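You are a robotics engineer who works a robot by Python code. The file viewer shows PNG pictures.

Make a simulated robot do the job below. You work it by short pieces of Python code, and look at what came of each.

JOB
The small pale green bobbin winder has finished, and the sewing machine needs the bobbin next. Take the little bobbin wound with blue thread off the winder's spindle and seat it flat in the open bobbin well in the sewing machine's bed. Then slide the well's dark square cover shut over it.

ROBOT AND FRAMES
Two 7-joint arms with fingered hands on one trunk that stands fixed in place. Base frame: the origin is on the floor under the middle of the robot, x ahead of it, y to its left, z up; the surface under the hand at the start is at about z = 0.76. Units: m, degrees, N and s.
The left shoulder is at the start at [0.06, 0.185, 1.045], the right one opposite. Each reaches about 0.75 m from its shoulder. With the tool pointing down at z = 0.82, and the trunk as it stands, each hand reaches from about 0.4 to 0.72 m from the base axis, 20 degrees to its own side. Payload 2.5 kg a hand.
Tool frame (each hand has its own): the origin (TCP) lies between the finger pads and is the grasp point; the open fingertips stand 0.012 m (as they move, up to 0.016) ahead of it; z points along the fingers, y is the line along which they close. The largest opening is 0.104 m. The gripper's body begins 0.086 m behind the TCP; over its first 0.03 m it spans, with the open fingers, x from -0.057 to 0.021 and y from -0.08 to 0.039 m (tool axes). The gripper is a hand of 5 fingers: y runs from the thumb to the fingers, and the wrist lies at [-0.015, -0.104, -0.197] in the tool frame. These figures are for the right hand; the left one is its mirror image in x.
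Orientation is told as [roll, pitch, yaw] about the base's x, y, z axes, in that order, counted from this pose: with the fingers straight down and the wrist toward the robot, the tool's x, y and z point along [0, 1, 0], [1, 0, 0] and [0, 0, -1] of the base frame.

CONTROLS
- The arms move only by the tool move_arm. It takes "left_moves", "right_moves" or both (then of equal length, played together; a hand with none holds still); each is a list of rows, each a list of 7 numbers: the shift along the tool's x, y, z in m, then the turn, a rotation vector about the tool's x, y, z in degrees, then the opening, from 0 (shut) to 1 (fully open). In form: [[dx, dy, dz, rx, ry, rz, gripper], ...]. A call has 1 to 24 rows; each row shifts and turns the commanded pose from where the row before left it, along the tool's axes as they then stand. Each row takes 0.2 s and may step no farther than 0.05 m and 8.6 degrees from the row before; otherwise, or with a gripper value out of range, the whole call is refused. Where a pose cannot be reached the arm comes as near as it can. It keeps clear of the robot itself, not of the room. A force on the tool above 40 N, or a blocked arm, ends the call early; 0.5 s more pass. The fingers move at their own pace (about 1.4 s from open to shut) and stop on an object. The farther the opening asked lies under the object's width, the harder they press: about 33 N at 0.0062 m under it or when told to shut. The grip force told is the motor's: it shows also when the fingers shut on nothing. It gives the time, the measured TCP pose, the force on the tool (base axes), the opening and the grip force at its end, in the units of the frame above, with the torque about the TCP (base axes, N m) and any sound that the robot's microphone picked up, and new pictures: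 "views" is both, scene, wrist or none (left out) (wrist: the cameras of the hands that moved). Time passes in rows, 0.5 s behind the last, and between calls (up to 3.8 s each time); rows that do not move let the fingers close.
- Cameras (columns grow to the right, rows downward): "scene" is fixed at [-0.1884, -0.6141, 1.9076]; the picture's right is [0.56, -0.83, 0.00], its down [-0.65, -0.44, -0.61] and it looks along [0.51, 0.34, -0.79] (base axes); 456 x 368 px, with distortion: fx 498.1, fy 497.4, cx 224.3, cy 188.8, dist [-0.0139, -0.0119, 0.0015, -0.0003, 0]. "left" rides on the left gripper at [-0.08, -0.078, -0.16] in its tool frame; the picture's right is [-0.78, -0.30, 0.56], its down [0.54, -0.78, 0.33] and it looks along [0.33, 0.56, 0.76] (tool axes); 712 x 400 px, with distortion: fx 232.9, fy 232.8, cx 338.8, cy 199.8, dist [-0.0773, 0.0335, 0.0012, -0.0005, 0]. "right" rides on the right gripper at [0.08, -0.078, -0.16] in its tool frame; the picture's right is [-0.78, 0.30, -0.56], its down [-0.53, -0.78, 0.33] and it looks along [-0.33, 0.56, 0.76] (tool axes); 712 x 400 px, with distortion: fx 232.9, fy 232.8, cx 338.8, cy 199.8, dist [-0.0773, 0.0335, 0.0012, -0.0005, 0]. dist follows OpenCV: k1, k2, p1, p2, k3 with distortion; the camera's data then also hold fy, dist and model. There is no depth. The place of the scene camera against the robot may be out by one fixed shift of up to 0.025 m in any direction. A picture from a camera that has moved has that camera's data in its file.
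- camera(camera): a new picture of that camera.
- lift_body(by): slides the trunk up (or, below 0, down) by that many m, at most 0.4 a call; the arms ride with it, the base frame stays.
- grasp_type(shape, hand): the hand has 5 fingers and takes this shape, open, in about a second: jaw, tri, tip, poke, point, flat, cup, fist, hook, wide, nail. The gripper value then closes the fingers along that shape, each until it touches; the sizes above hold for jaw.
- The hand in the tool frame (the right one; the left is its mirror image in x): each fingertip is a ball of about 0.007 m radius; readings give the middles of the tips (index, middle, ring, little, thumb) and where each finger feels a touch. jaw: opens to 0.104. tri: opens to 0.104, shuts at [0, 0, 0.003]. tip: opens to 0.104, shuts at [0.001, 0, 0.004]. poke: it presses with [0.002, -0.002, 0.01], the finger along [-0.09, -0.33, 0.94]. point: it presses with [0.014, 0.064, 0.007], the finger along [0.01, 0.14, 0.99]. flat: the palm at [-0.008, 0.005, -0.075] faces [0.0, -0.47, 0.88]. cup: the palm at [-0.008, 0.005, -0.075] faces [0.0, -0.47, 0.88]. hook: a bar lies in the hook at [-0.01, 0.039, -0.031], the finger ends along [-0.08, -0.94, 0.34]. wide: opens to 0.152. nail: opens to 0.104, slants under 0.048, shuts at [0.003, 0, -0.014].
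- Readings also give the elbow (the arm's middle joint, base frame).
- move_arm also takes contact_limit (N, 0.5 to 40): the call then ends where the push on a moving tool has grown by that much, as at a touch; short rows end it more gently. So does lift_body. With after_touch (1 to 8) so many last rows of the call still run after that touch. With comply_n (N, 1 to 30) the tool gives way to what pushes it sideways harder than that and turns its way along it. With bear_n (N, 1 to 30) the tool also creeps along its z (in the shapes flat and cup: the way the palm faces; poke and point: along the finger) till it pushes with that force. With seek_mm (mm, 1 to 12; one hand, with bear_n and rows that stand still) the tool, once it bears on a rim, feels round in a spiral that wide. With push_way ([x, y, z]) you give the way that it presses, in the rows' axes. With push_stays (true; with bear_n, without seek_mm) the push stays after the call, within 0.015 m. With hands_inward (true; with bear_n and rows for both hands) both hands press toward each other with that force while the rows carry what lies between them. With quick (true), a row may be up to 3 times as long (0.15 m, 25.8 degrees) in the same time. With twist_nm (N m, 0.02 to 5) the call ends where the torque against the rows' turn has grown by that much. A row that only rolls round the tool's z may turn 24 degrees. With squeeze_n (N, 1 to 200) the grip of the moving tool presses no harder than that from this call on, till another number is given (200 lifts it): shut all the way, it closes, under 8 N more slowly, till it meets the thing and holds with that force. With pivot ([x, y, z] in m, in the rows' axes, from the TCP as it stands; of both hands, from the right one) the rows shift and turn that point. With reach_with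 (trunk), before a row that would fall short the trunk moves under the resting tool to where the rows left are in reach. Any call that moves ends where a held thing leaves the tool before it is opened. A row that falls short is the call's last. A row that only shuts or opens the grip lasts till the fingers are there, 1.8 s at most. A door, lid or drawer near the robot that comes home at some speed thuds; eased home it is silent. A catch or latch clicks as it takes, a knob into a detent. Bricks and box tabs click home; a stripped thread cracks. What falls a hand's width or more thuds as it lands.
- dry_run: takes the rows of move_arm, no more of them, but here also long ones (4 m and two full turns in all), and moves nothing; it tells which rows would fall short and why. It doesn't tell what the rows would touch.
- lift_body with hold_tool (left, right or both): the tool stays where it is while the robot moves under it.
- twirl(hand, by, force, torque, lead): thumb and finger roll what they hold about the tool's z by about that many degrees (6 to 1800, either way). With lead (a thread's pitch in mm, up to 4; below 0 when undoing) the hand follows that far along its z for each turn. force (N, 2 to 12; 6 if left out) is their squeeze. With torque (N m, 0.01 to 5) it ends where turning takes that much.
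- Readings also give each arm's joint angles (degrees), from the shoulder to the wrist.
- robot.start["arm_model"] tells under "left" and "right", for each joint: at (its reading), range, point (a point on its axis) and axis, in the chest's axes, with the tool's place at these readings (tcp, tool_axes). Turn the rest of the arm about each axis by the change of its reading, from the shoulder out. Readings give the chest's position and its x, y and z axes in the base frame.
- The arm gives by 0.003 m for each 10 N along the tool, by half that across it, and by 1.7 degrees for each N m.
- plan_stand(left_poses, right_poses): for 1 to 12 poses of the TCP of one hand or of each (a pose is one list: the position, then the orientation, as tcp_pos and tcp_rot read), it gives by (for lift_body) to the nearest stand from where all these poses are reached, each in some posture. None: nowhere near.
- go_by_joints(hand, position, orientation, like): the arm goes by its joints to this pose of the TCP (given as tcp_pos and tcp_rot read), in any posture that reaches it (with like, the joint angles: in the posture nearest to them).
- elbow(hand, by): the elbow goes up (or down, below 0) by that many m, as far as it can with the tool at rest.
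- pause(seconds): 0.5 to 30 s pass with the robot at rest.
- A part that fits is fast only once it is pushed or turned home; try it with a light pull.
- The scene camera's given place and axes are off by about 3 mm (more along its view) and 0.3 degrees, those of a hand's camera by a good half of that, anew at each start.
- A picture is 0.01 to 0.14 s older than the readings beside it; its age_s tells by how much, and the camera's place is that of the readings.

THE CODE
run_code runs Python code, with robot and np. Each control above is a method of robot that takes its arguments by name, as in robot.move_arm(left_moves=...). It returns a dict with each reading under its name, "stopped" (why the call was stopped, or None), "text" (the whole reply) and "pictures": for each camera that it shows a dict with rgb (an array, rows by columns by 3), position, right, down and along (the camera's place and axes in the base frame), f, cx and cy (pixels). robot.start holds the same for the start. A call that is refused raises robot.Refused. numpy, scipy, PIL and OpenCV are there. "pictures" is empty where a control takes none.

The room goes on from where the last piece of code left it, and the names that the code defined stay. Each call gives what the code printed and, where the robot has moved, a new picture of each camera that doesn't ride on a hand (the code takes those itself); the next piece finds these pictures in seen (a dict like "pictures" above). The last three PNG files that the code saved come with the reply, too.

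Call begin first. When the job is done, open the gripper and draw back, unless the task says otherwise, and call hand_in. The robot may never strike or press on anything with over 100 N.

Request:
begin()

```text
The code runs in /workdir/runs/start0.
t: 0.0
left_tcp_pos: [0.4055, 0.0715, 1.1168]
left_tcp_rot: [0.1, 0.1, 0.0]
left_force: [-0.3, 0.3, -0.8]
left_wrist_torque: [0.0, 0.01, 0.01]
left_finger_gap: 0.1036
left_grip_force: 0.0
left_shape: jaw
left_fingertips: [[-0.0058, 0.0581, 0.0031], [0.0111, 0.0588, 0.0037], [0.0277, 0.0602, 0.0007], [0.0427, 0.0565, -0.0194], [0.0006, -0.0583, 0.002]]
left_joint angles: [120.4, 29.0, -65.6, 98.6, 87.1, -111.7, 67.9]
left_elbow: [0.2671, 0.3027, 1.1767]
right_tcp_pos: [0.3999, -0.2171, 1.0617]
right_tcp_rot: [0.1, 0.0, 0.0]
right_force: [-0.6, 0.2, -0.2]
right_wrist_torque: [0.04, 0.03, 0.02]
right_finger_gap: 0.1036
right_grip_force: 0.0
right_shape: jaw
right_fingertips: [[0.0055, 0.058, 0.003], [-0.0103, 0.0593, 0.0049], [-0.029, 0.0595, 0.0005], [-0.0431, 0.0571, -0.019], [-0.0004, -0.0595, 0.0024]]
right_joint angles: [-4.2, 130.2, 34.3, 113.8, -67.3, 66.5, -135.6]
right_elbow: [0.0924, -0.3846, 1.2267]
trunk travel left (down, up): [-0.6, 0.25]
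chest position: [0.002, -0.0009, 1.0444]
chest axes: [[1.0, -0.0004, -0.003], [0.0004, 1.0, 0.0007], [0.003, -0.0007, 1.0]]
at 0 s; pictures: scene
```

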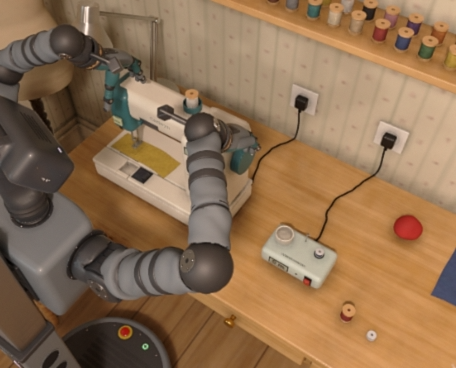

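```python
from PIL import Image
import cv2
print(robot.start.keys())
def save(p,name,scale=1,crop=None):
    im=Image.fromarray(np.asarray(p['rgb']).astype(np.uint8))
    if crop: im=im.crop(crop)
    if scale!=1: im=im.resize((int(im.width*scale),int(im.height*scale)),Image.LANCZOS)
    im.save(name)
P={}
for c in ['scene','left','right']:
    r=robot.camera(camera=c)
    p=r['pictures'][c]; P[c]=p
    print(c,{k:v for k,v in p.items() if k!='rgb'})
save(P['scene'],'s.png',3);save(P['left'],'l.png',2);save(P['right'],'r.png',2)
print(robot.start['arm_model'])
```

```text
dict_keys(['stopped', 'text', 't', 'left_tcp_pos', 'left_tcp_rot', 'left_force', 'left_wrist_torque', 'left_finger_gap', 'left_grip_force', 'left_shape', 'left_fingertips', 'left_joint angles', 'left_elbow', 'right_tcp_pos', 'right_tcp_rot', 'right_force', 'right_wrist_torque', 'right_finger_gap', 'right_grip_force', 'right_shape', 'right_fingertips', 'right_joint angles', 'right_elbow', 'trunk travel left (down, up)', 'chest position', 'chest axes', 'pictures', 'arm_model'])
scene {'position': array([-0.1884, -0.6141,  1.9076]), 'right': array([ 0.561 , -0.8278,  0.    ]), 'down': array([-0.6537, -0.443 , -0.6135]), 'along': array([ 0.5079,  0.3442, -0.7897]), 'f': 498.1, 'cx': 224.3, 'cy': 188.8, 'fy': 497.4, 'dist': array([-0.0139, -0.0119,  0.0015, -0.0003,  0.    ]), 'model': 'radial', 'age_s': 0.129}
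left {'position': array([ 0.3273, -0.0083,  1.2771]), 'right': array([-0.2963, -0.7755, -0.5575]), 'down': array([-0.7775,  0.5349, -0.3307]), 'along': array([ 0.5546,  0.3356, -0.7614]), 'f': 232.9, 'cx': 338.8, 'cy': 199.8, 'fy': 232.8, 'dist': array([-0.0773,  0.0335,  0.0012, -0.0005,  0.    ]), 'model': 'radial', 'age_s': 0.135}
right {'position': array([ 0.3233, -0.1389,  1.2215]), 'right': array([ 0.2966, -0.7772,  0.555 ]), 'down': array([-0.7772, -0.5341, -0.3326]), 'along': array([ 0.5549, -0.3328, -0.7625]), 'f': 232.9, 'cx': 338.8, 'cy': 199.8, 'fy': 232.8, 'dist': array([-0.0773,  0.0335,  0.0012, -0.0005,  0.    ]), 'model': 'radial', 'age_s': 0.104}
{'left': {'at': [120.43, 28.95, -65.61, 98.65, 87.15, -111.72, 67.92], 'range': [[-66.0, 170.0], [-23.0, 147.0], [-147.0, 147.0], [2.0, 144.0], [-164.0, 164.0], [-115.0, 115.0], [-172.0, 172.0]], 'point': [[0.0569, 0.1256, 0.0], [0.0569, 0.1858, 0.0], [0.1179, 0.225, 0.0361], [0.2636, 0.3006, 0.1318], [0.2834, 0.2376, 0.1837], [0.2928, 0.0884, 0.2716], [0.3261, 0.0884, 0.2278]], 'axis': [[0.0, -1.0, 0.0007], [-0.5091, 0.0006, 0.8607], [-0.7531, -0.4844, -0.4452], [0.6357, -0.3618, -0.6819], [-0.0541, 0.8603, -0.5069], [-0.7374, -0.3767, -0.5606], [-0.6054, 0.0008, 0.7959]], 'slides': [False, False, False, False, False, False, False], 'tcp': [0.3981, 0.0732, 0.0749], 'tool_axes': [[-0.0002, 1.0, -0.0011], [1.0, 0.0002, 0.0045], [0.0045, -0.0011, -1.0]]}, 'right': {'at': [-4.16, 130.18, 34.27, 113.84, -67.28, 66.45, -135.64], 'range': [[-66.0, 170.0], [-23.0, 147.0], [-147.0, 147.0], [2.0, 144.0], [-164.0, 164.0], [-115.0, 115.0], [-172.0, 172.0]], 'point': [[0.0569, -0.124, 0.0002], [0.0569, -0.1842, 0.0003], [0.0605, -0.2461, 0.0524], [0.0861, -0.3831, 0.1816], [0.1561, -0.3418, 0.2029], [0.2884, -0.2307, 0.2167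], [0.3218, -0.2307, 0.1729]], 'axis': [[0.0, -1.0, 0.0007], [-0.9976, 0.0001, 0.0696], [0.0449, -0.7636, 0.6442], [-0.5178, 0.5336, 0.6687], [0.7633, 0.6411, 0.0794], [-0.5563, 0.7148, -0.4237], [0.606, 0.0001, -0.7955]], 'slides': [False, False, False, False, False, False, False], 'tcp': [0.3939, -0.2156, 0.02], 'tool_axes': [[-0.0003, 1.0, 0.0], [1.0, 0.0003, 0.0053], [0.0053, 0.0, -1.0]]}}
at 0 s; pictures: s.png, l.png, r.png
```

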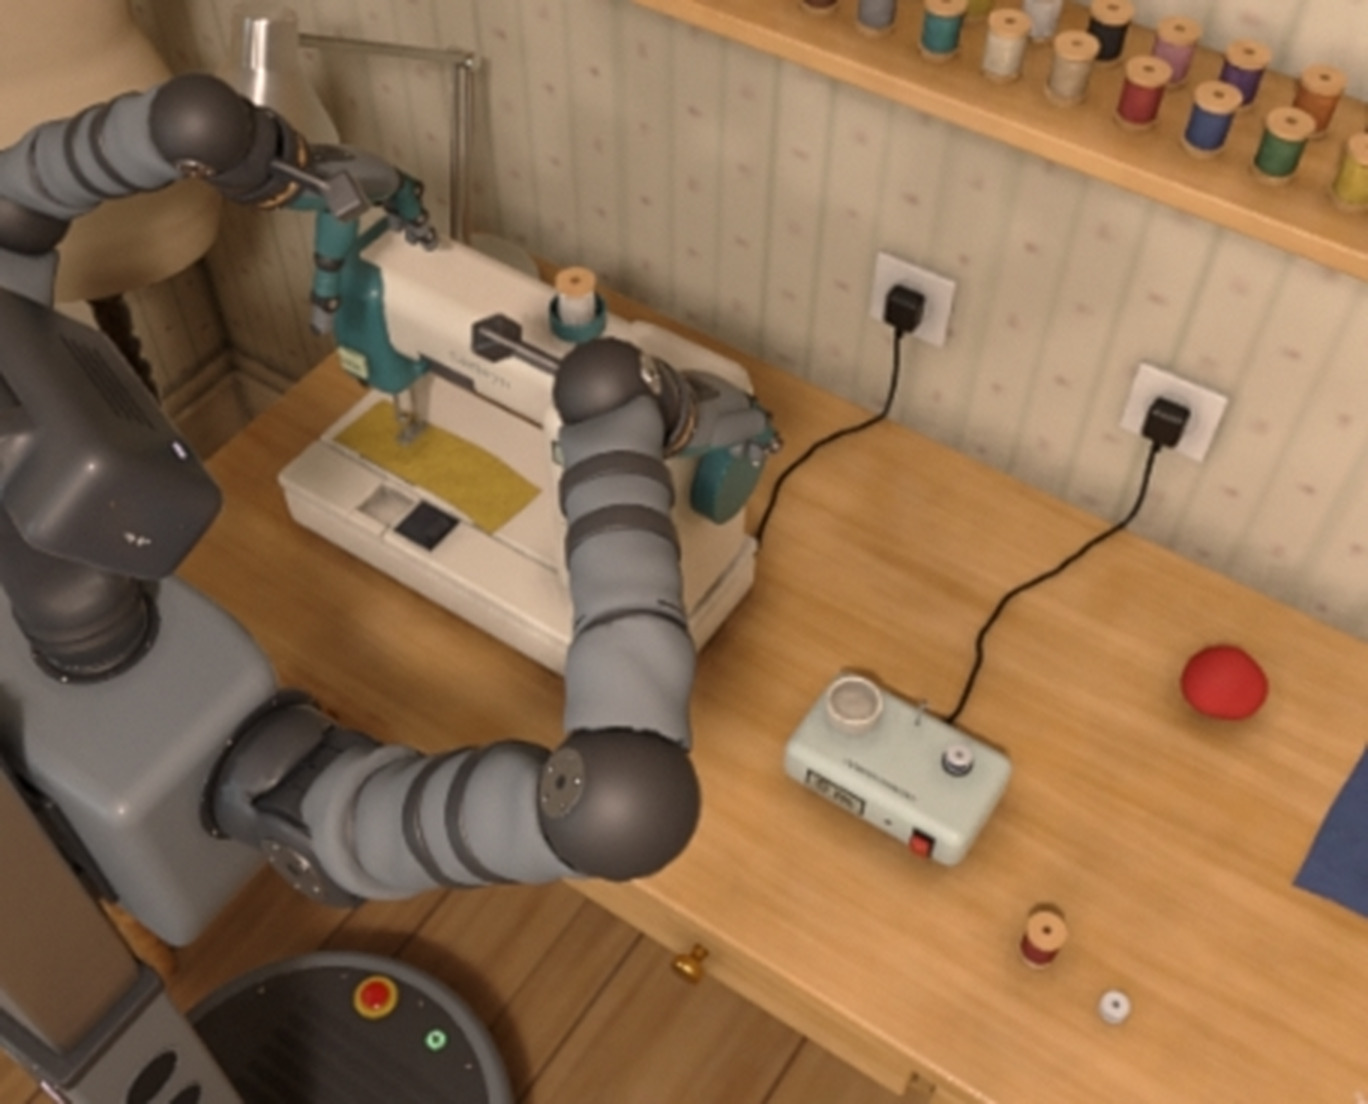

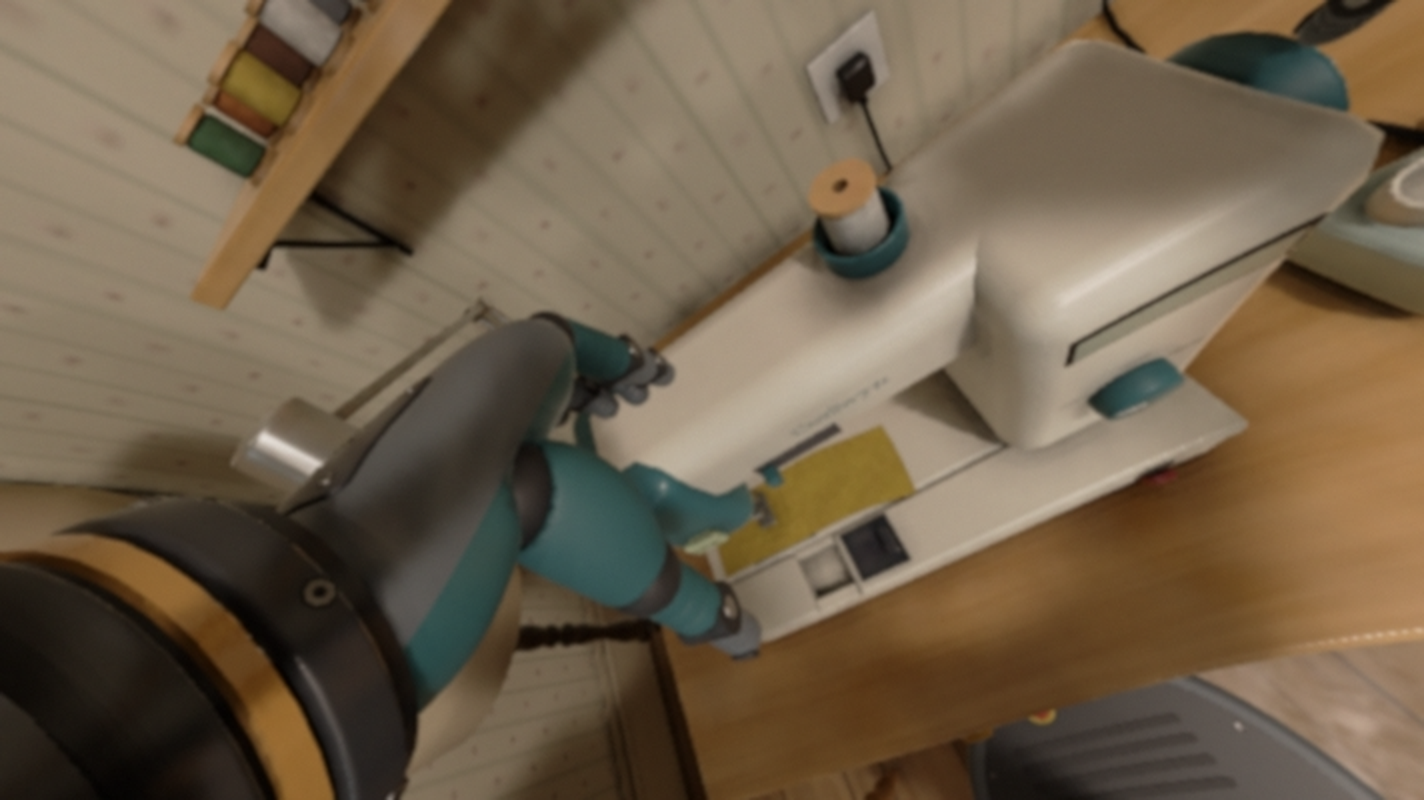

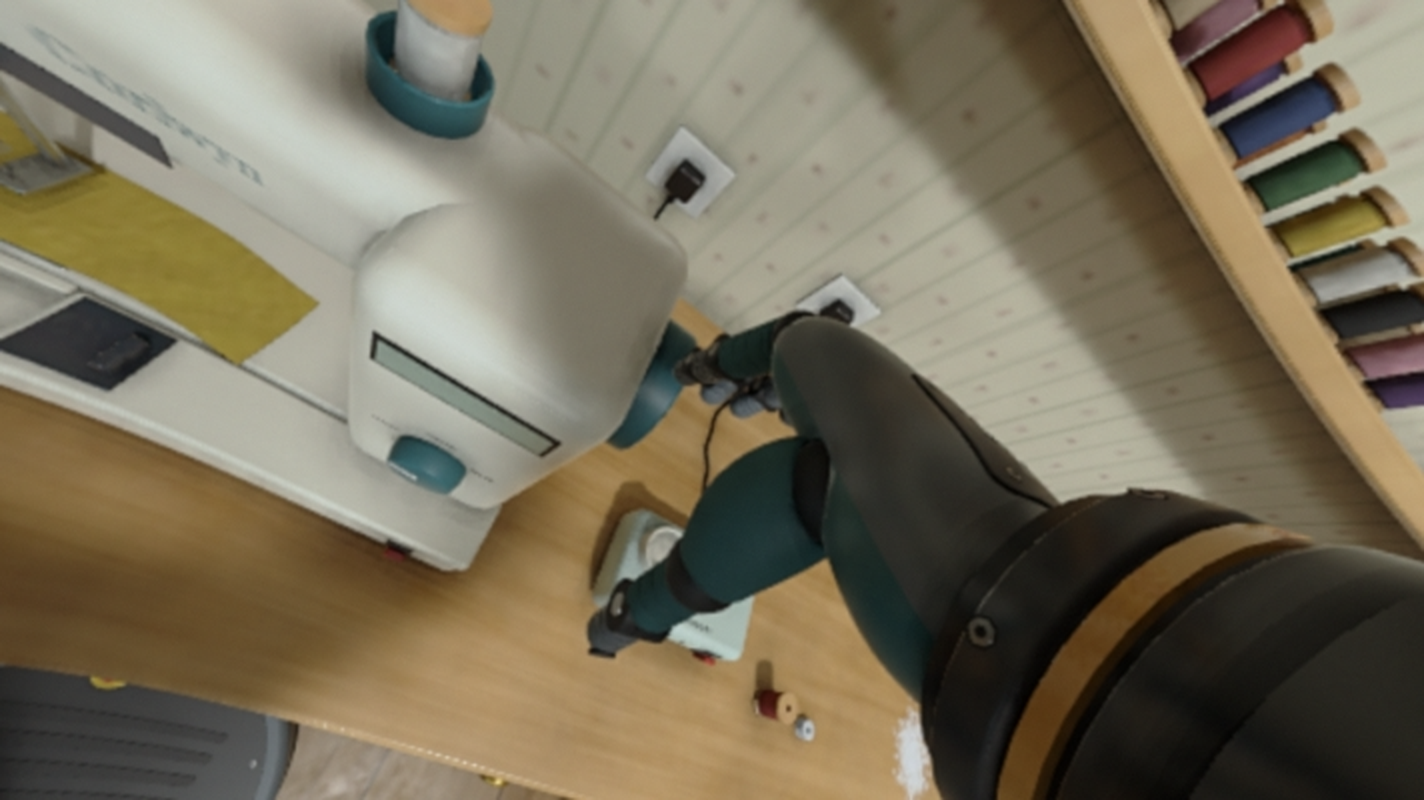

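```python
from scipy.spatial.transform import Rotation as Rot
R0=np.array([[0,1,0],[1,0,0],[0,0,-1.]]).T
def Rof(rpy): return Rot.from_euler('xyz',rpy,degrees=True).as_matrix()@R0
def rpyof(R): return Rot.from_matrix(R@R0.T).as_euler('xyz',degrees=True)
def KD(p):
    return np.array([[p['f'],0,p['cx']],[0,p.get('fy',p['f']),p['cy']],[0,0,1.]]),np.array(p['dist'],float)
def ray(p,uv):
    K,D=KD(p)
    n=cv2.undistortPointsIter(np.array([[uv]],float),K,D,None,None,(cv2.TERM_CRITERIA_COUNT|cv2.TERM_CRITERIA_EPS,100,1e-9))[0,0]
    d=n[0]*np.array(p['right'])+n[1]*np.array(p['down'])+np.array(p['along'])
    return np.array(p['position'],float),d/np.linalg.norm(d)
def proj(p,X):
    K,D=KD(p)
    X=np.atleast_2d(X)-p['position']
    C=np.stack([X@p['right'],X@p['down'],X@p['along']],1)
    return cv2.projectPoints(C,np.zeros(3),np.zeros(3),K,D)[0][:,0]
def onz(p,uv,z):
    o,d=ray(p,uv); return o+d*(z-o[2])/d[2]
def tri(obs):
    A=np.zeros((3,3));b=np.zeros(3)
    rs=[ray(p,uv) for p,uv in obs]
    for o,d in rs:
        M=np.eye(3)-np.outer(d,d);A+=M;b+=M@o
    X=np.linalg.solve(A,b)
    return X,[round(float(np.linalg.norm(np.cross(X-o,d))),4) for o,d in rs]
np.set_printoptions(precision=4,suppress=True)
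S,L,Rr=P['scene'],P['left'],P['right']
def px(u,v,s): return ((u+0.5)/s-0.5,(v+0.5)/s-0.5)
print('cover',tri([(S,px(427,525,3)),(L,px(876,546,2)),(Rr,px(88,342,2))]))
print('well',tri([(S,px(385,503,3)),(L,px(826,570,2))]))
print('spool top',tri([(S,px(576,280,3)),(L,px(840,185,2))]))
print('red spool',tri([(S,px(1046,930,3)),(Rr,px(788,708,2))]))
print('white bobbin',tri([(S,px(1114,1005,3)),(Rr,px(807,729,2))]))
print('switch',tri([(S,px(921,845,3)),(Rr,px(705,657,2))]))
for z in (0.8,0.82,0.84): print(onz(S,px(958,755,3),z))
save(S,'s1.png',8,(250,210,350,300)); save(S,'s2.png',8,(90,120,190,210))
```

```text
cover (array([0.3934, 0.0518, 0.8644]), [0.0037, 0.0033, 0.0051])
well (array([0.3938, 0.1001, 0.8674]), [0.001, 0.001])
spool top (array([ 0.5047, -0.0482,  1.1151]), [0.0089, 0.0089])
red spool (array([ 0.3777, -0.5765,  0.8052]), [0.0075, 0.0075])
white bobbin (array([ 0.3681, -0.6471,  0.7717]), [0.0071, 0.0071])
switch (array([ 0.3926, -0.4584,  0.7969]), [0.0074, 0.0074])
[ 0.4919 -0.4467  0.8   ]
[ 0.4797 -0.4497  0.82  ]
[ 0.4674 -0.4527  0.84  ]
at 0 s; pictures: s1.png, s2.png
```

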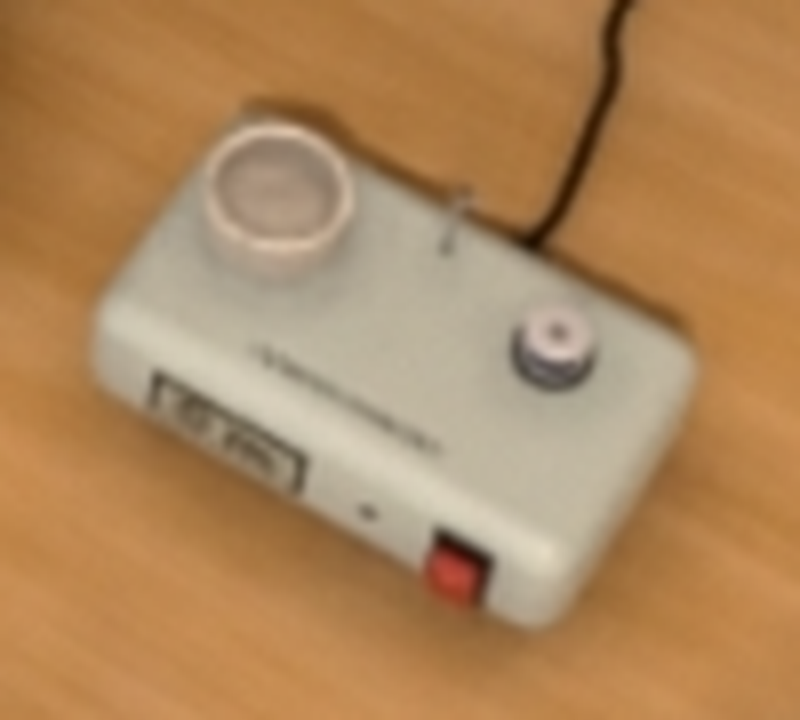

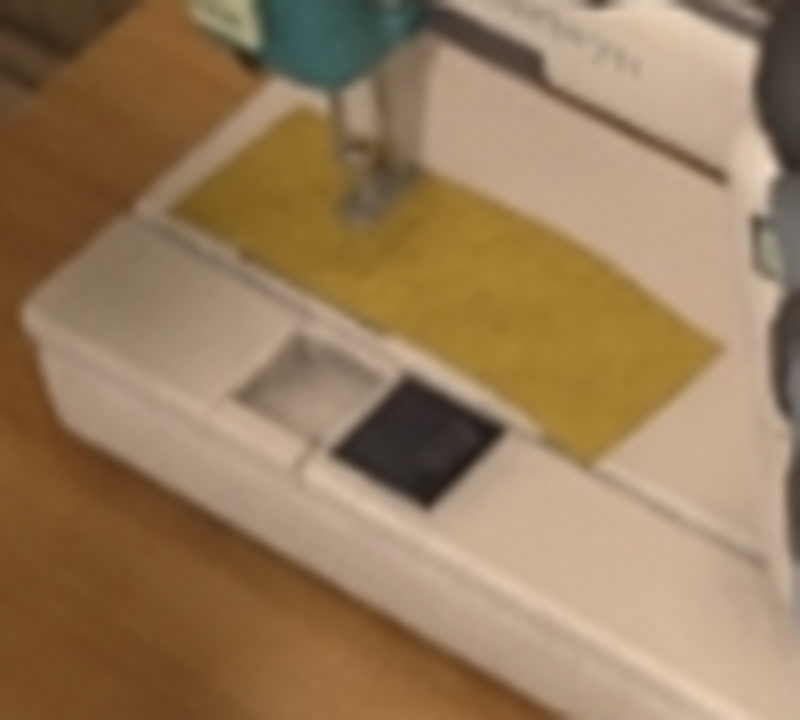

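```python
last=robot.start
def upd(r):
    global last
    last=r; return r
def pose(h):
    return np.array(last[h+'_tcp_pos'],float),Rof(last[h+'_tcp_rot'])
def rows_to(p0,Ra,p1,Rb,g,step=0.03,ang=6,n=None):
    p0=np.array(p0,float);p1=np.array(p1,float)
    rv=Rot.from_matrix(Ra.T@Rb).as_rotvec()
    if n is None: n=max(1,int(np.ceil(np.linalg.norm(p1-p0)/step)),int(np.ceil(np.degrees(np.linalg.norm(rv))/ang)))
    rows=[];R=Ra.copy()
    for i in range(n):
        d=R.T@((p1-p0)/n)
        rows.append([*map(float,d),*map(float,np.degrees(rv/n)),float(g)])
        R=R@Rot.from_rotvec(rv/n).as_matrix()
    return rows
G={'left':1.0,'right':1.0}
def brief(r,h):
    print('t',r['t'],'stopped',r['stopped'],'|',h,r[h+'_tcp_pos'],r[h+'_tcp_rot'],'F',r[h+'_force'],'gap',r[h+'_finger_gap'],'gf',r[h+'_grip_force'],'elbow',r[h+'_elbow'],'q',r[h+'_joint angles'])
    for k in r:
        if 'sound' in k or (k.startswith(h) and 'touch' in k): print('   ',k,r[k])
def go(h,p=None,rpy=None,g=None,step=0.03,ang=6,R=None,hold=0,**kw):
    p0,Ra=pose(h)
    if g is not None: G[h]=g
    if p is None: p=p0
    Rb=R if R is not None else (Ra if rpy is None else Rof(rpy))
    rows=rows_to(p0,Ra,p,Rb,G[h],step,ang)+[[0,0,0,0,0,0,G[h]]]*hold
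    for i in range(0,len(rows),24):
        r=upd(robot.move_arm(**{h+'_moves':rows[i:i+24]},**kw))
        if r['stopped']: break
    brief(r,h)
    return r
def dry(h,p,rpy=None,R=None):
    p0,Ra=pose(h)
    Rb=R if R is not None else (Ra if rpy is None else Rof(rpy))
    rows=rows_to(p0,Ra,p,Rb,G[h],n=12)
    print(robot.dry_run(**{h+'_moves':rows})['text'])
def cam(c):
    return robot.camera(camera=c)['pictures'][c]
dry('right',[0.40,-0.44,1.0],[0,0,0])
dry('right',[0.44,-0.46,0.92],[0,0,0])
print(robot.plan_stand(right_poses=[[0.47,-0.45,0.83,0,0,0],[0.39,0.10,0.86,0,0,0]])['text'])
print(robot.plan_stand(right_poses=[[0.47,-0.45,0.83,0,0,0],[0.39,0.10,0.86,0,0,45]])['text'])
r=go('right',[0.40,-0.44,1.06],[0,0,0])
print(r['text'])
R1=cam('right');save(R1,'r.png',2)
```

```text
right hand would fall short: row 12 (row 12: joint 7 at its end (1 is at the shoulder); short by 0.012 m and 0.0 degrees; another posture of the arm reaches the last pose; with reach_with the robot looks for a place from which the rows are in reach)
right fingertips at the last pose, as now bent (base frame): [[0.457, -0.434, 0.999], [0.458, -0.451, 0.998], [0.458, -0.468, 1.002], [0.456, -0.483, 1.021], [0.34, -0.44, 1.0]]
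right hand would fall short: row 11, 12 (row 11: joint 7 at its end (1 is at the shoulder); short by 0.011 m and 0.0 degrees; another posture of the arm reaches the last pose; with reach_with the robot looks for a place from which the rows are in reach)
right fingertips at the last pose, as now bent (base frame): [[0.497, -0.454, 0.918], [0.498, -0.471, 0.917], [0.498, -0.488, 0.921], [0.496, -0.503, 0.94], [0.38, -0.46, 0.919]]
by: 0.0
by: 0.0
t 2.7 stopped None | right [0.4, -0.4174, 1.0605] [0.1, 0.1, 0.0] F [-0.5, 0.3, 0.1] gap 0.1036 gf 0.0 elbow [0.0826, -0.4471, 1.1147] q [-5.2, 102.6, 39.7, 89.7, -80.7, 86.8, -172.2]
t: 2.7
left_tcp_pos: [0.4053, 0.0713, 1.1168]
left_tcp_rot: [0.2, 0.1, 0.0]
left_force: [0.2, -0.3, -0.5]
left_wrist_torque: [0.0, 0.03, 0.02]
left_finger_gap: 0.1036
left_grip_force: 0.1
left_shape: jaw
left_fingertips: [[-0.0058, 0.0581, 0.0031], [0.0111, 0.0588, 0.0037], [0.0277, 0.0602, 0.0007], [0.0427, 0.0565, -0.0194], [0.0006, -0.0583, 0.002]]
left_joint angles: [120.3, 29.1, -65.6, 98.8, 87.2, -111.7, 67.9]
left_elbow: [0.2671, 0.3027, 1.1767]
right_tcp_pos: [0.4, -0.4174, 1.0605]
right_tcp_rot: [0.1, 0.1, 0.0]
right_force: [-0.5, 0.3, 0.1]
right_wrist_torque: [0.02, 0.0, 0.0]
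right_finger_gap: 0.1036
right_grip_force: 0.0
right_shape: jaw
right_fingertips: [[0.0055, 0.058, 0.003], [-0.0103, 0.0593, 0.0049], [-0.029, 0.0595, 0.0005], [-0.0431, 0.0571, -0.019], [-0.0004, -0.0595, 0.0024]]
right_joint angles: [-5.2, 102.6, 39.7, 89.7, -80.7, 86.8, -172.2]
right_elbow: [0.0826, -0.4471, 1.1147]
right hand out of reach, approached as far as the arm can: row 8 (row 8: joint 7 at its end (1 is at the shoulder); short by 0.021 m and 0.0 degrees)
right joints allow a turn about the tool's z of: [120.0, 0.0]
trunk travel left (down, up): [-0.6, 0.25]
chest position: [0.0033, -0.0006, 1.0454]
chest axes: [[1.0, 0.0, -0.0029], [0.0, 1.0, 0.0016], [0.0029, -0.0016, 1.0]]
at 3 s; pictures: scene, r.png
```

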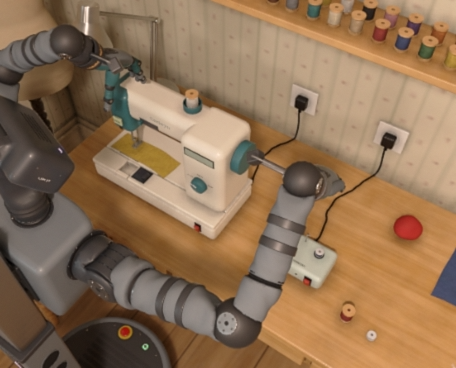

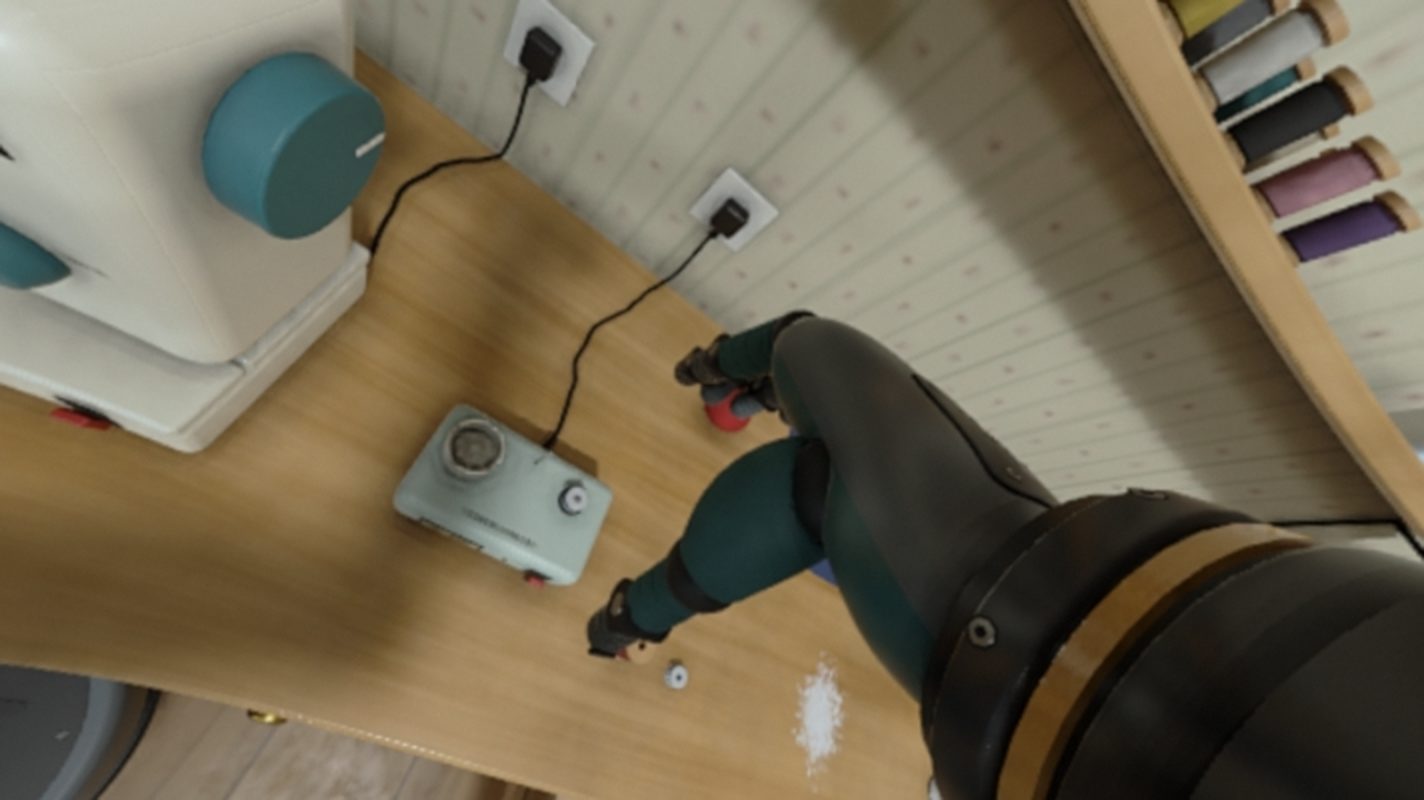

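```python
from scipy.optimize import least_squares
AM=robot.start['arm_model']
def fk(h,q,chest=None,axes=None,full=False):
    m=AM[h]
    if chest is None: chest=np.array(last['chest position'])
    if axes is None: axes=np.array(last['chest axes']).T
    R=np.eye(3);t=np.zeros(3);pts=[]
    for i in range(7):
        a=np.array(m['axis'][i]);a=a/np.linalg.norm(a);p=np.array(m['point'][i])
        pts.append(R@p+t)
        Ri=Rot.from_rotvec(a*np.radians(q[i]-m['at'][i])).as_matrix()
        t=t+R@(p-Ri@p);R=R@Ri
    P_=chest+axes@(R@np.array(m['tcp'])+t);Rt=axes@R@np.array(m['tool_axes']).T
    if full: return P_,Rt,np.array([chest+axes@x for x in pts])
    return P_,Rt
p,R,pts=fk('right',last['right_joint angles'],full=True);print(p,rpyof(R),pts)
def ik(h,p,R,q0,chest=None,w=0.002):
    lo,hi=np.array(AM[h]['range']).T
    q0=np.clip(q0,lo+1,hi-1)
    def f(q):
        a,b=fk(h,q,chest)
        return np.r_[(a-p)*100,Rot.from_matrix(R@b.T).as_rotvec()*20,w*((q-(lo+hi)/2)/((hi-lo)/2))**3*20]
    s=least_squares(f,q0,bounds=(lo,hi),max_nfev=60)
    return s.x,np.linalg.norm(s.fun[:6])
def iks(h,p,R,n=12,chest=None):
    lo,hi=np.array(AM[h]['range']).T;out=[]
    rng=np.random.default_rng(0)
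    for k in range(n):
        q,e=ik(h,np.array(p),R,rng.uniform(lo,hi),chest)
        if e<0.1 and all(np.abs(q-o).max()>15 for o in out): out.append(q)
    for q in out: print('  ',q.round(0),'elbow',fk(h,q,chest,full=True)[2][3].round(3),'margin',np.minimum(q-lo,hi-q).min().round(0))
    return out
for yaw in (0,45,90):
    print('yaw',yaw,'winder');iks('right',[0.47,-0.45,0.83],Rof([0,0,yaw]))
    print('well');iks('right',[0.39,0.10,0.87],Rof([0,0,yaw]))
S1=cam('scene');save(S1,'s.png',6,(80,50,270,250))
```

```text
[ 0.3968 -0.4158  1.0627] [ 0.0847 -0.0999 -0.0684] [[ 0.0602 -0.1246  1.0452]
 [ 0.0602 -0.1848  1.0452]
 [ 0.0618 -0.2639  1.0627]
 [ 0.082  -0.4456  1.1146]
 [ 0.1494 -0.4542  1.164 ]
 [ 0.292  -0.4311  1.2598]
 [ 0.3252 -0.4311  1.2159]]
yaw 0 winder
   [ 122.   15.  130.   85.  -88.  -51. -102.] elbow [ 0.285 -0.269  1.17 ] margin 17.0
   [105.   5. 110.  85. -68. -71. -97.] elbow [ 0.321 -0.226  1.106] margin 28.0
   [-31. 123.  -7.  85. -34.  20. 156.] elbow [ 0.153 -0.413  1.159] margin 16.0
   [  30.   43.   20.   85. -137.   93.  162.] elbow [ 0.173 -0.373  0.887] margin 10.0
   [-34. 106.  15.  85. 107. -35.  -1.] elbow [ 0.122 -0.442  1.101] margin 32.0
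   [ 44.  81. -41.  85.  82. -56.   1.] elbow [ 0.111 -0.449  1.015] margin 59.0
well
   [ 109.   -1. -101.  105.   70.  -85.  108.] elbow [ 0.316 -0.161  1.129] margin 22.0
   [ 107.   -1. -100.  105. -112.   86.  -72.] elbow [ 0.319 -0.163  1.122] margin 22.0
   [  91.    0.  -87.  105. -124.  101.  -80.] elbow [ 0.33  -0.166  1.053] margin 14.0
yaw 45 winder
   [ 104.   25.  119.   50.  -89.  -89. -117.] elbow [ 0.293 -0.315  1.091] margin 26.0
   [-58. 123.  13.  50.  -1.  63.  89.] elbow [ 0.2   -0.408  1.109] margin 8.0
   [ 54.  59. -20.  50. -94.  90. 114.] elbow [ 0.188 -0.413  0.975] margin 25.0
   [ -59.  136.  -16.   50. -146.  -67. -105.] elbow [ 0.234 -0.375  1.128] margin 7.0
   [ 59.  64. -36.  50.  97. -85. -66.] elbow [ 0.18  -0.422  0.992] margin 30.0
well
   [ 150.  -16. -145.  110.   72.    0.   98.] elbow [ 0.204 -0.101  1.259] margin 2.0
   [ 103.   16.  -98.  110. -111.   59. -121.] elbow [ 0.32  -0.238  1.101] margin 34.0
   [ 125.    8. -121.  110. -102.   35. -112.] elbow [ 0.287 -0.204  1.192] margin 26.0
   [ 79.  14. -74. 110.  57. -81.  47.] elbow [ 0.323 -0.231  0.999] margin 34.0
yaw 90 winder
well
   [ 124.    6. -130.   93.  -19.   29.  129.] elbow [ 0.29  -0.199  1.187] margin 17.0
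   [ 88.  17. -82.  93. -82.  61. 164.] elbow [ 0.324 -0.245  1.037] margin 8.0
   [ 65.   8. -53.  93.  75. -87. -18.] elbow [ 0.309 -0.205  0.942] margin 28.0
at 3 s; pictures: s.png
```

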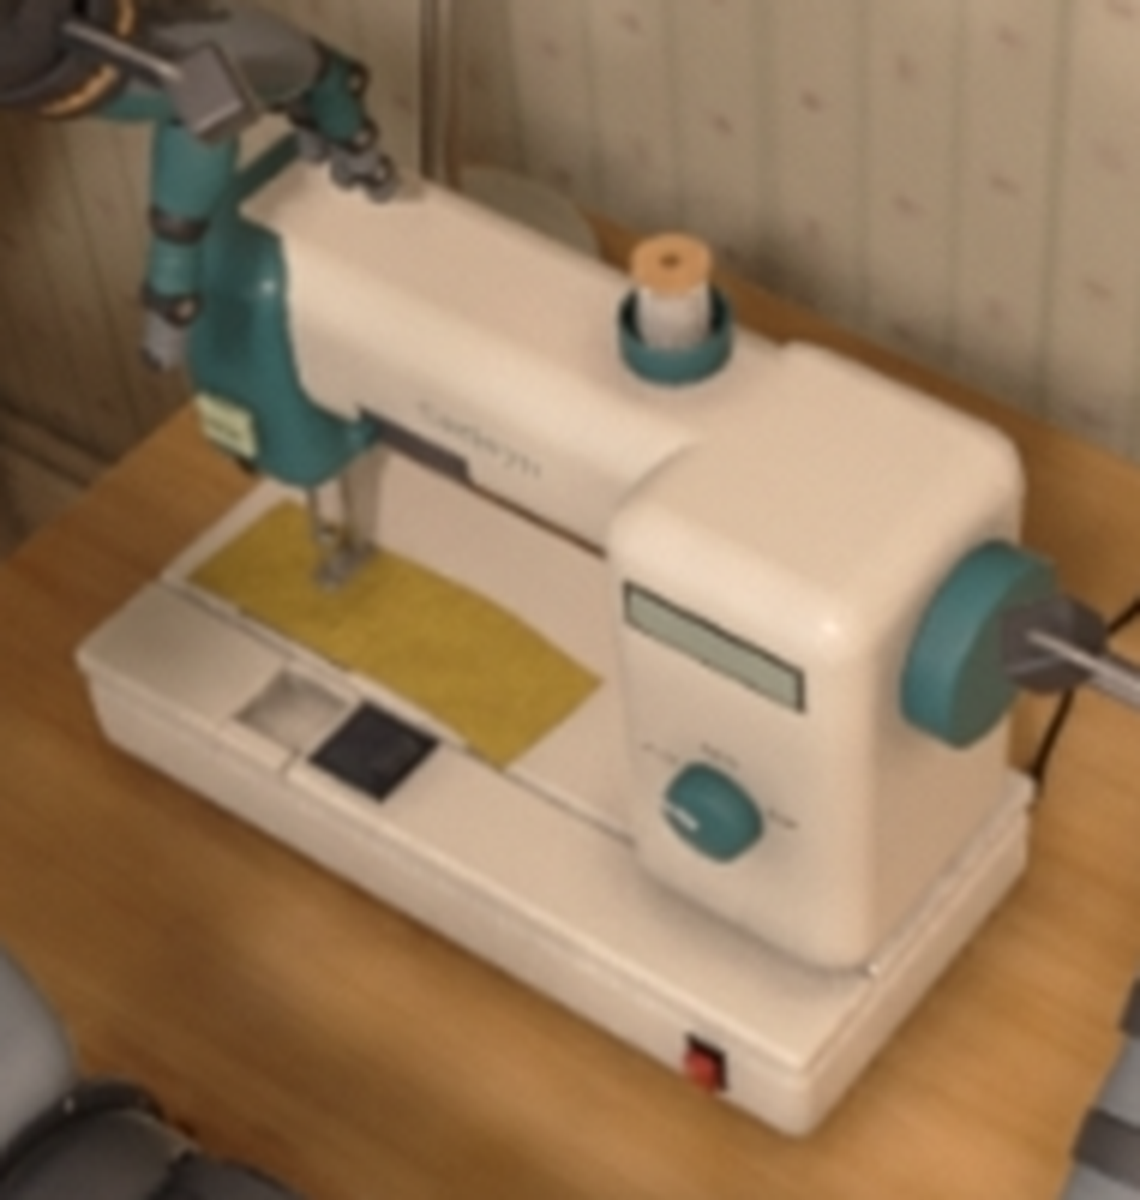

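```python
dry('left',[0.33,0.14,1.10],[0,0,0])
dry('left',[0.33,0.16,0.98],[0,0,0])
dry('left',[0.33,0.20,0.98],[0,0,30])
dry('left',[0.33,0.20,0.98],[0,0,-30])
for yaw in (0,30,-30):
    print(yaw);iks('left',[0.33,0.18,0.96],Rof([0,0,yaw]),n=8)
```

```text
every row is in reach
left fingertips at the last pose, as now bent (base frame): [[0.386, 0.135, 1.098], [0.387, 0.152, 1.097], [0.388, 0.169, 1.101], [0.385, 0.184, 1.12], [0.269, 0.141, 1.099]]
every row is in reach
left fingertips at the last pose, as now bent (base frame): [[0.386, 0.155, 0.978], [0.387, 0.172, 0.977], [0.388, 0.189, 0.981], [0.385, 0.204, 1.0], [0.269, 0.161, 0.979]]
every row is in reach
left fingertips at the last pose, as now bent (base frame): [[0.381, 0.224, 0.978], [0.374, 0.24, 0.977], [0.366, 0.255, 0.981], [0.356, 0.266, 1.0], [0.277, 0.171, 0.979]]
every row is in reach
left fingertips at the last pose, as now bent (base frame): [[0.376, 0.166, 0.978], [0.385, 0.181, 0.977], [0.394, 0.195, 0.981], [0.399, 0.209, 1.0], [0.277, 0.23, 0.979]]
0
   [ -25.  113.   57.  144.  -90.   77. -107.] elbow [0.121 0.428 1.148] margin 0.0
   [ 128.   71.  -94.  144.  -92.   88. -107.] elbow [0.146 0.433 1.111] margin 0.0
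   [  -8.  120.   37.  144.  -87.   66. -107.] elbow [0.096 0.413 1.186] margin 0.0
30
   [ 135.   54. -103.  142.   91. -100.  112.] elbow [0.186 0.392 1.166] margin 2.0
   [-12. 139.  42. 142.  99. -74. 109.] elbow [0.12  0.351 1.251] margin 2.0
   [-22. 133.  53. 142. -84.  83. -69.] elbow [0.145 0.372 1.222] margin 2.0
   [ 135.   54. -103.  142.  -89.  100.  -68.] elbow [0.186 0.392 1.166] margin 2.0
-30
   [ 11. 147.  -3. 138. -32.  23. 170.] elbow [0.035 0.333 1.271] margin 0.0
   [  -8.  105.   35.  138.  -77.   62. -151.] elbow [0.088 0.443 1.124] margin 6.0
   [  90.   79.  -57.  138.  -84.   80. -148.] elbow [0.127 0.447 1.057] margin 6.0
at 3 s; pictures: scene
```

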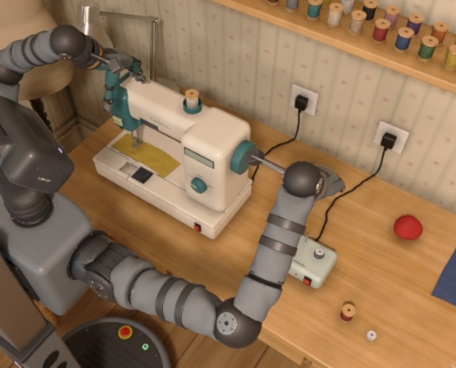

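```python
print('pole',tri([(S,px(113,315,3)),(L,px(525,635,2))]))
go('left',[0.33,0.09,1.115],[0,0,0])
L1=cam('left');save(L1,'l1.png',2)
go('left',[0.335,0.11,1.03],[0,0,0])
L2=cam('left');save(L2,'l2.png',2)
```

```text
pole (array([0.5202, 0.656 , 0.7134]), [0.0026, 0.0026])
t 4.3 stopped None | left [0.3289, 0.0909, 1.1147] [-0.4, 0.0, 0.0] F [-1.1, 0.4, 0.3] gap 0.1038 gf 0.0 elbow [0.2058, 0.3433, 1.2094] q [137.3, 39.5, -75.7, 113.4, 105.9, -105.2, 77.3]
t 5.3 stopped None | left [0.3321, 0.1099, 1.0326] [-0.3, 0.1, 0.0] F [0.4, 0.1, 0.1] gap 0.1038 gf 0.1 elbow [0.199, 0.3735, 1.1764] q [132.6, 48.9, -84.0, 130.9, 99.4, -95.1, 82.8]
at 5 s; pictures: scene, l1.png, l2.png
```

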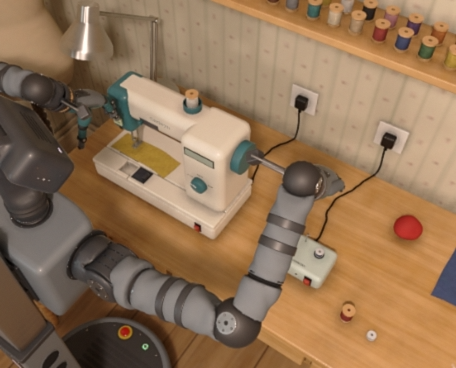

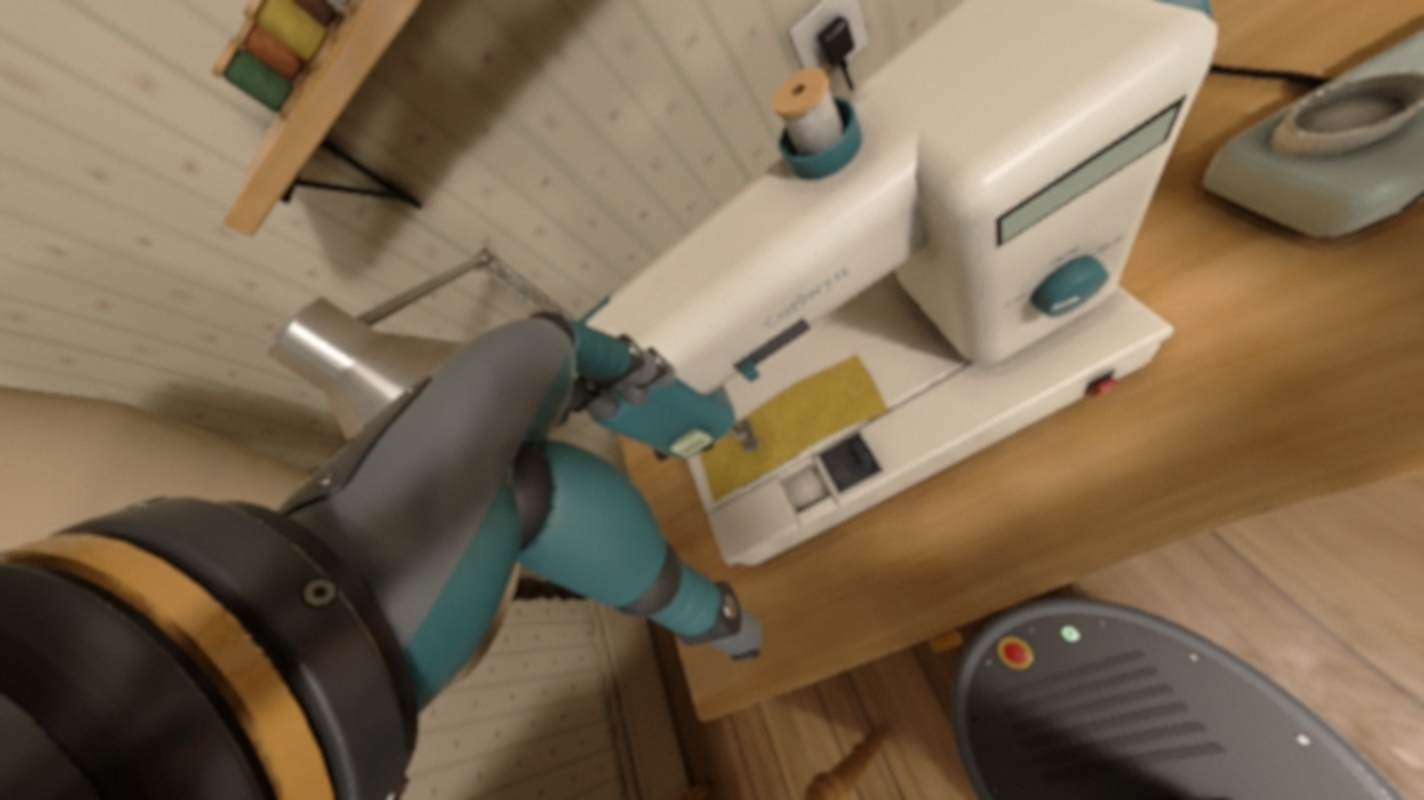

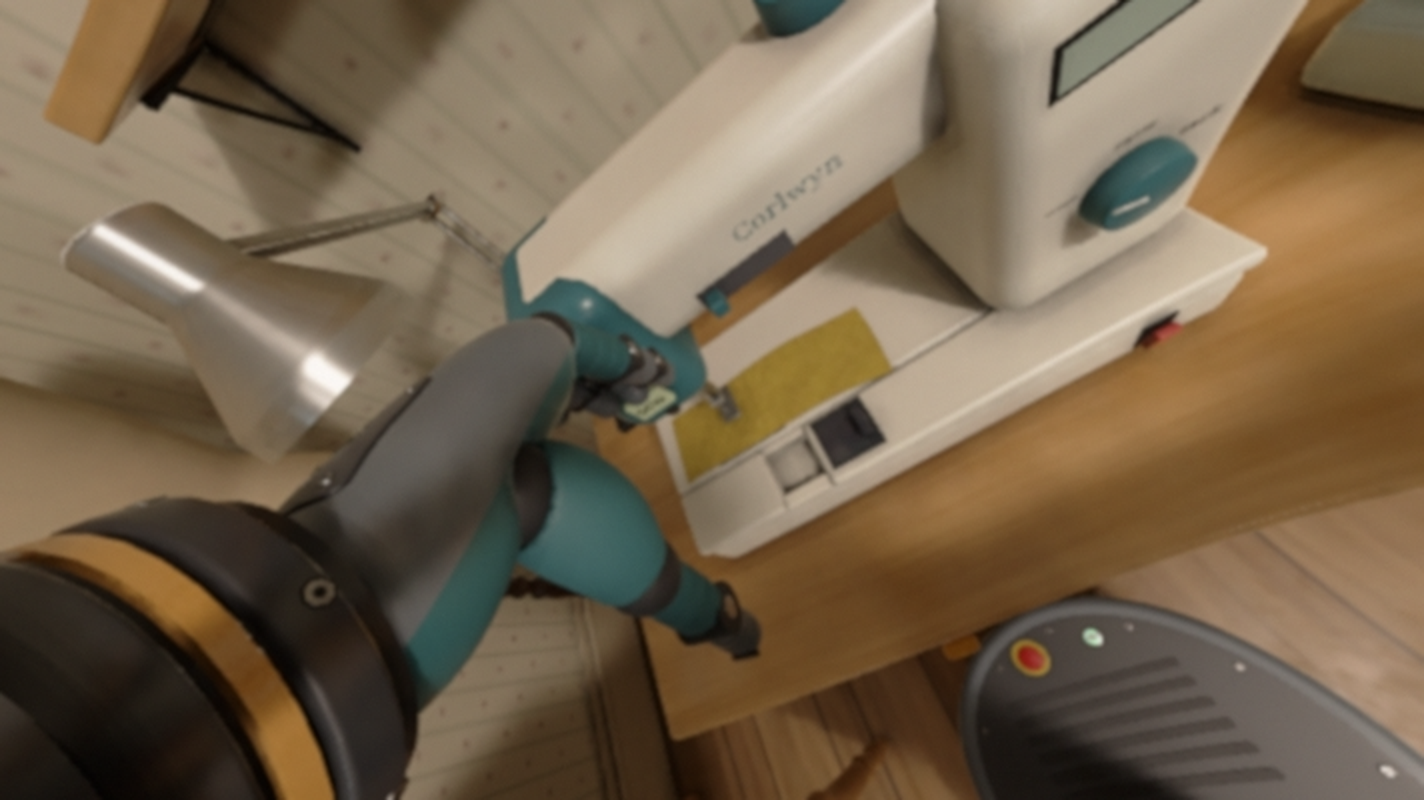

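```python
S2=seen['scene']
def T(*a): 
    return tri([(p,px(u,v,2)) for p,u,v in a])
print('lamp top',tri([(S2,(88,6)),(L1,px(292,330,2)),(L2,px(85,240,2))]))
print('lamp mouth',tri([(S2,(90,50)),(L2,px(335,370,2))]))
print('head display',T((L,706,542),(L1,692,443),(L2,649,405)))
print('slider',T((L,772,477),(L1,749,372),(L2,716,303)))
print('slot right top',T((L,835,424),(L1,803,320),(L2,787,231)))
print('disp corner',T((L,1069,364),(L1,998,244),(L2,1050,105),(Rr,371,357)))
print('knob',T((L,1130,408),(L1,1066,304),(L2,1130,207)))
print('bed right corner',T((L,1247,425),(L1,1173,330),(L2,1266,253),(Rr,465,568)))
print('cover FR',T((L,911,558),(L1,882,470),(L2,886,441),(Rr,107,391)))
print('cover FL',T((L,865,580),(L1,840,492),(L2,836,468)))
print('cover BL',T((L,842,537),(L1,819,455),(L2,811,425),(Rr,85,297)))
print('cover BR',T((L,884,514),(L1,858,432),(L2,858,397),(Rr,176,341)))
print('well',T((L,826,570),(L1,806,490),(L2,796,463)))
print('foot',T((L,765,517),(L1,749,440),(L2,731,410)))
print('head top corner',T((L1,609,297),(L2,546,218)))
save(L2,'l.png',10,(360,180,460,260))
```

```text
lamp top (array([0.5471, 0.302 , 1.2073]), [0.0048, 0.0053, 0.0057])
lamp mouth (array([0.5214, 0.3053, 1.0914]), [0.0054, 0.0054])
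head display (array([0.4301, 0.1475, 0.9688]), [0.0002, 0.0015, 0.0014])
slider (array([0.4358, 0.071 , 1.0016]), [0.0001, 0.0002, 0.0003])
slot right top (array([0.4431, 0.0195, 1.0063]), [0.0001, 0.0007, 0.0007])
disp corner (array([ 0.4056, -0.0922,  1.0113]), [0.0004, 0.0018, 0.0011, 0.001])
knob (array([ 0.3909, -0.1263,  0.9247]), [0.0007, 0.0008, 0.0002])
bed right corner (array([ 0.3681, -0.1957,  0.8308]), [0.0009, 0.0018, 0.0008, 0.0004])
cover FR (array([0.3773, 0.0389, 0.8337]), [0.0006, 0.0015, 0.001, 0.0023])
cover FL (array([0.377 , 0.0812, 0.8387]), [0.0002, 0.0008, 0.0007])
cover BL (array([0.4178, 0.0818, 0.8381]), [0.0007, 0.0015, 0.0006, 0.0013])
cover BR (array([0.4193, 0.0393, 0.8345]), [0.0007, 0.002, 0.0004, 0.0024])
well (array([0.3985, 0.1101, 0.8309]), [0.0006, 0.0011, 0.001])
foot (array([0.4611, 0.1341, 0.8579]), [0.0011, 0.0016, 0.0016])
head top corner (array([0.5305, 0.1299, 1.0568]), [0.0001, 0.0001])
at 5 s; pictures: l.png
```

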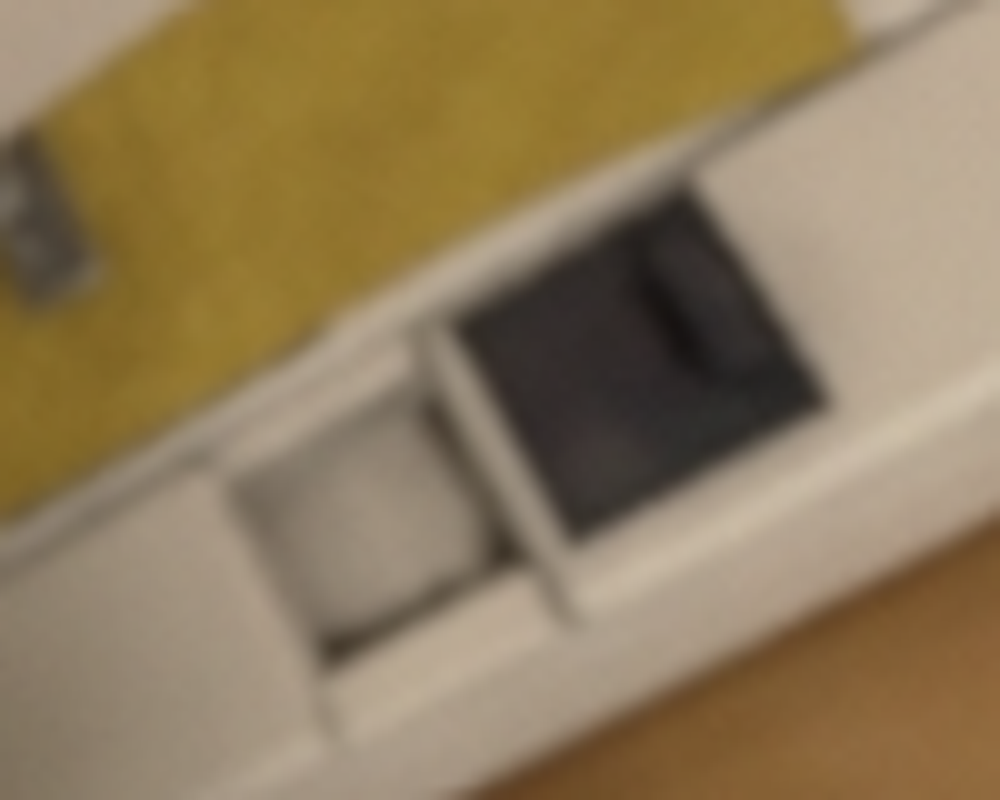

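```python
r=upd(robot.grasp_type(shape='fist',hand='left'));brief(r,'left')
dry('left',[0.35,0.17,0.97],[0,0,20])
dry('left',[0.35,0.19,0.90],[0,0,25])
iks('left',[0.35,0.19,0.90],Rof([0,0,25]),n=8,chest=np.array([0,0,1.2]))
```

```text
t 6.9 stopped None | left [0.3334, 0.1106, 1.0328] [0.4, -0.2, 0.0] F [0.5, 0.5, 0.1] gap 0.0 gf 0.1 elbow [0.1997, 0.3737, 1.177] q [132.8, 48.5, -84.0, 130.9, 99.3, -95.4, 82.9]
every row is in reach
left fingertips at the last pose, as now bent (base frame): [[0.346, 0.162, 1.022], [0.34, 0.176, 1.02], [0.333, 0.19, 1.028], [0.328, 0.201, 1.031], [0.379, 0.157, 0.988]]
left hand would fall short: row 12 (row 12: joint 4 at its end (1 is at the shoulder); short by 0.013 m and 2.0 degrees; the last pose is in reach with the trunk moved by -0.05 m; with reach_with the robot looks for a place from which the rows are in reach)
left fingertips at the last pose, as now bent (base frame): [[0.347, 0.181, 0.952], [0.339, 0.195, 0.95], [0.331, 0.208, 0.958], [0.325, 0.218, 0.961], [0.379, 0.179, 0.918]]
   [  -3.    5.  -10.  140.  163.  104. -153.] elbow [0.061 0.206 0.93 ] margin 1.0
   [-66. 142.  31. 140.  36. -74. 141.] elbow [0.264 0.344 1.274] margin 0.0
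   [  58.   59.  -86.  140. -154.   97.  -76.] elbow [0.19  0.407 1.12 ] margin 4.0
   [  78.   58. -108.  140. -150.   92.  -66.] elbow [0.212 0.404 1.161] margin 4.0
at 7 s; pictures: scene
```

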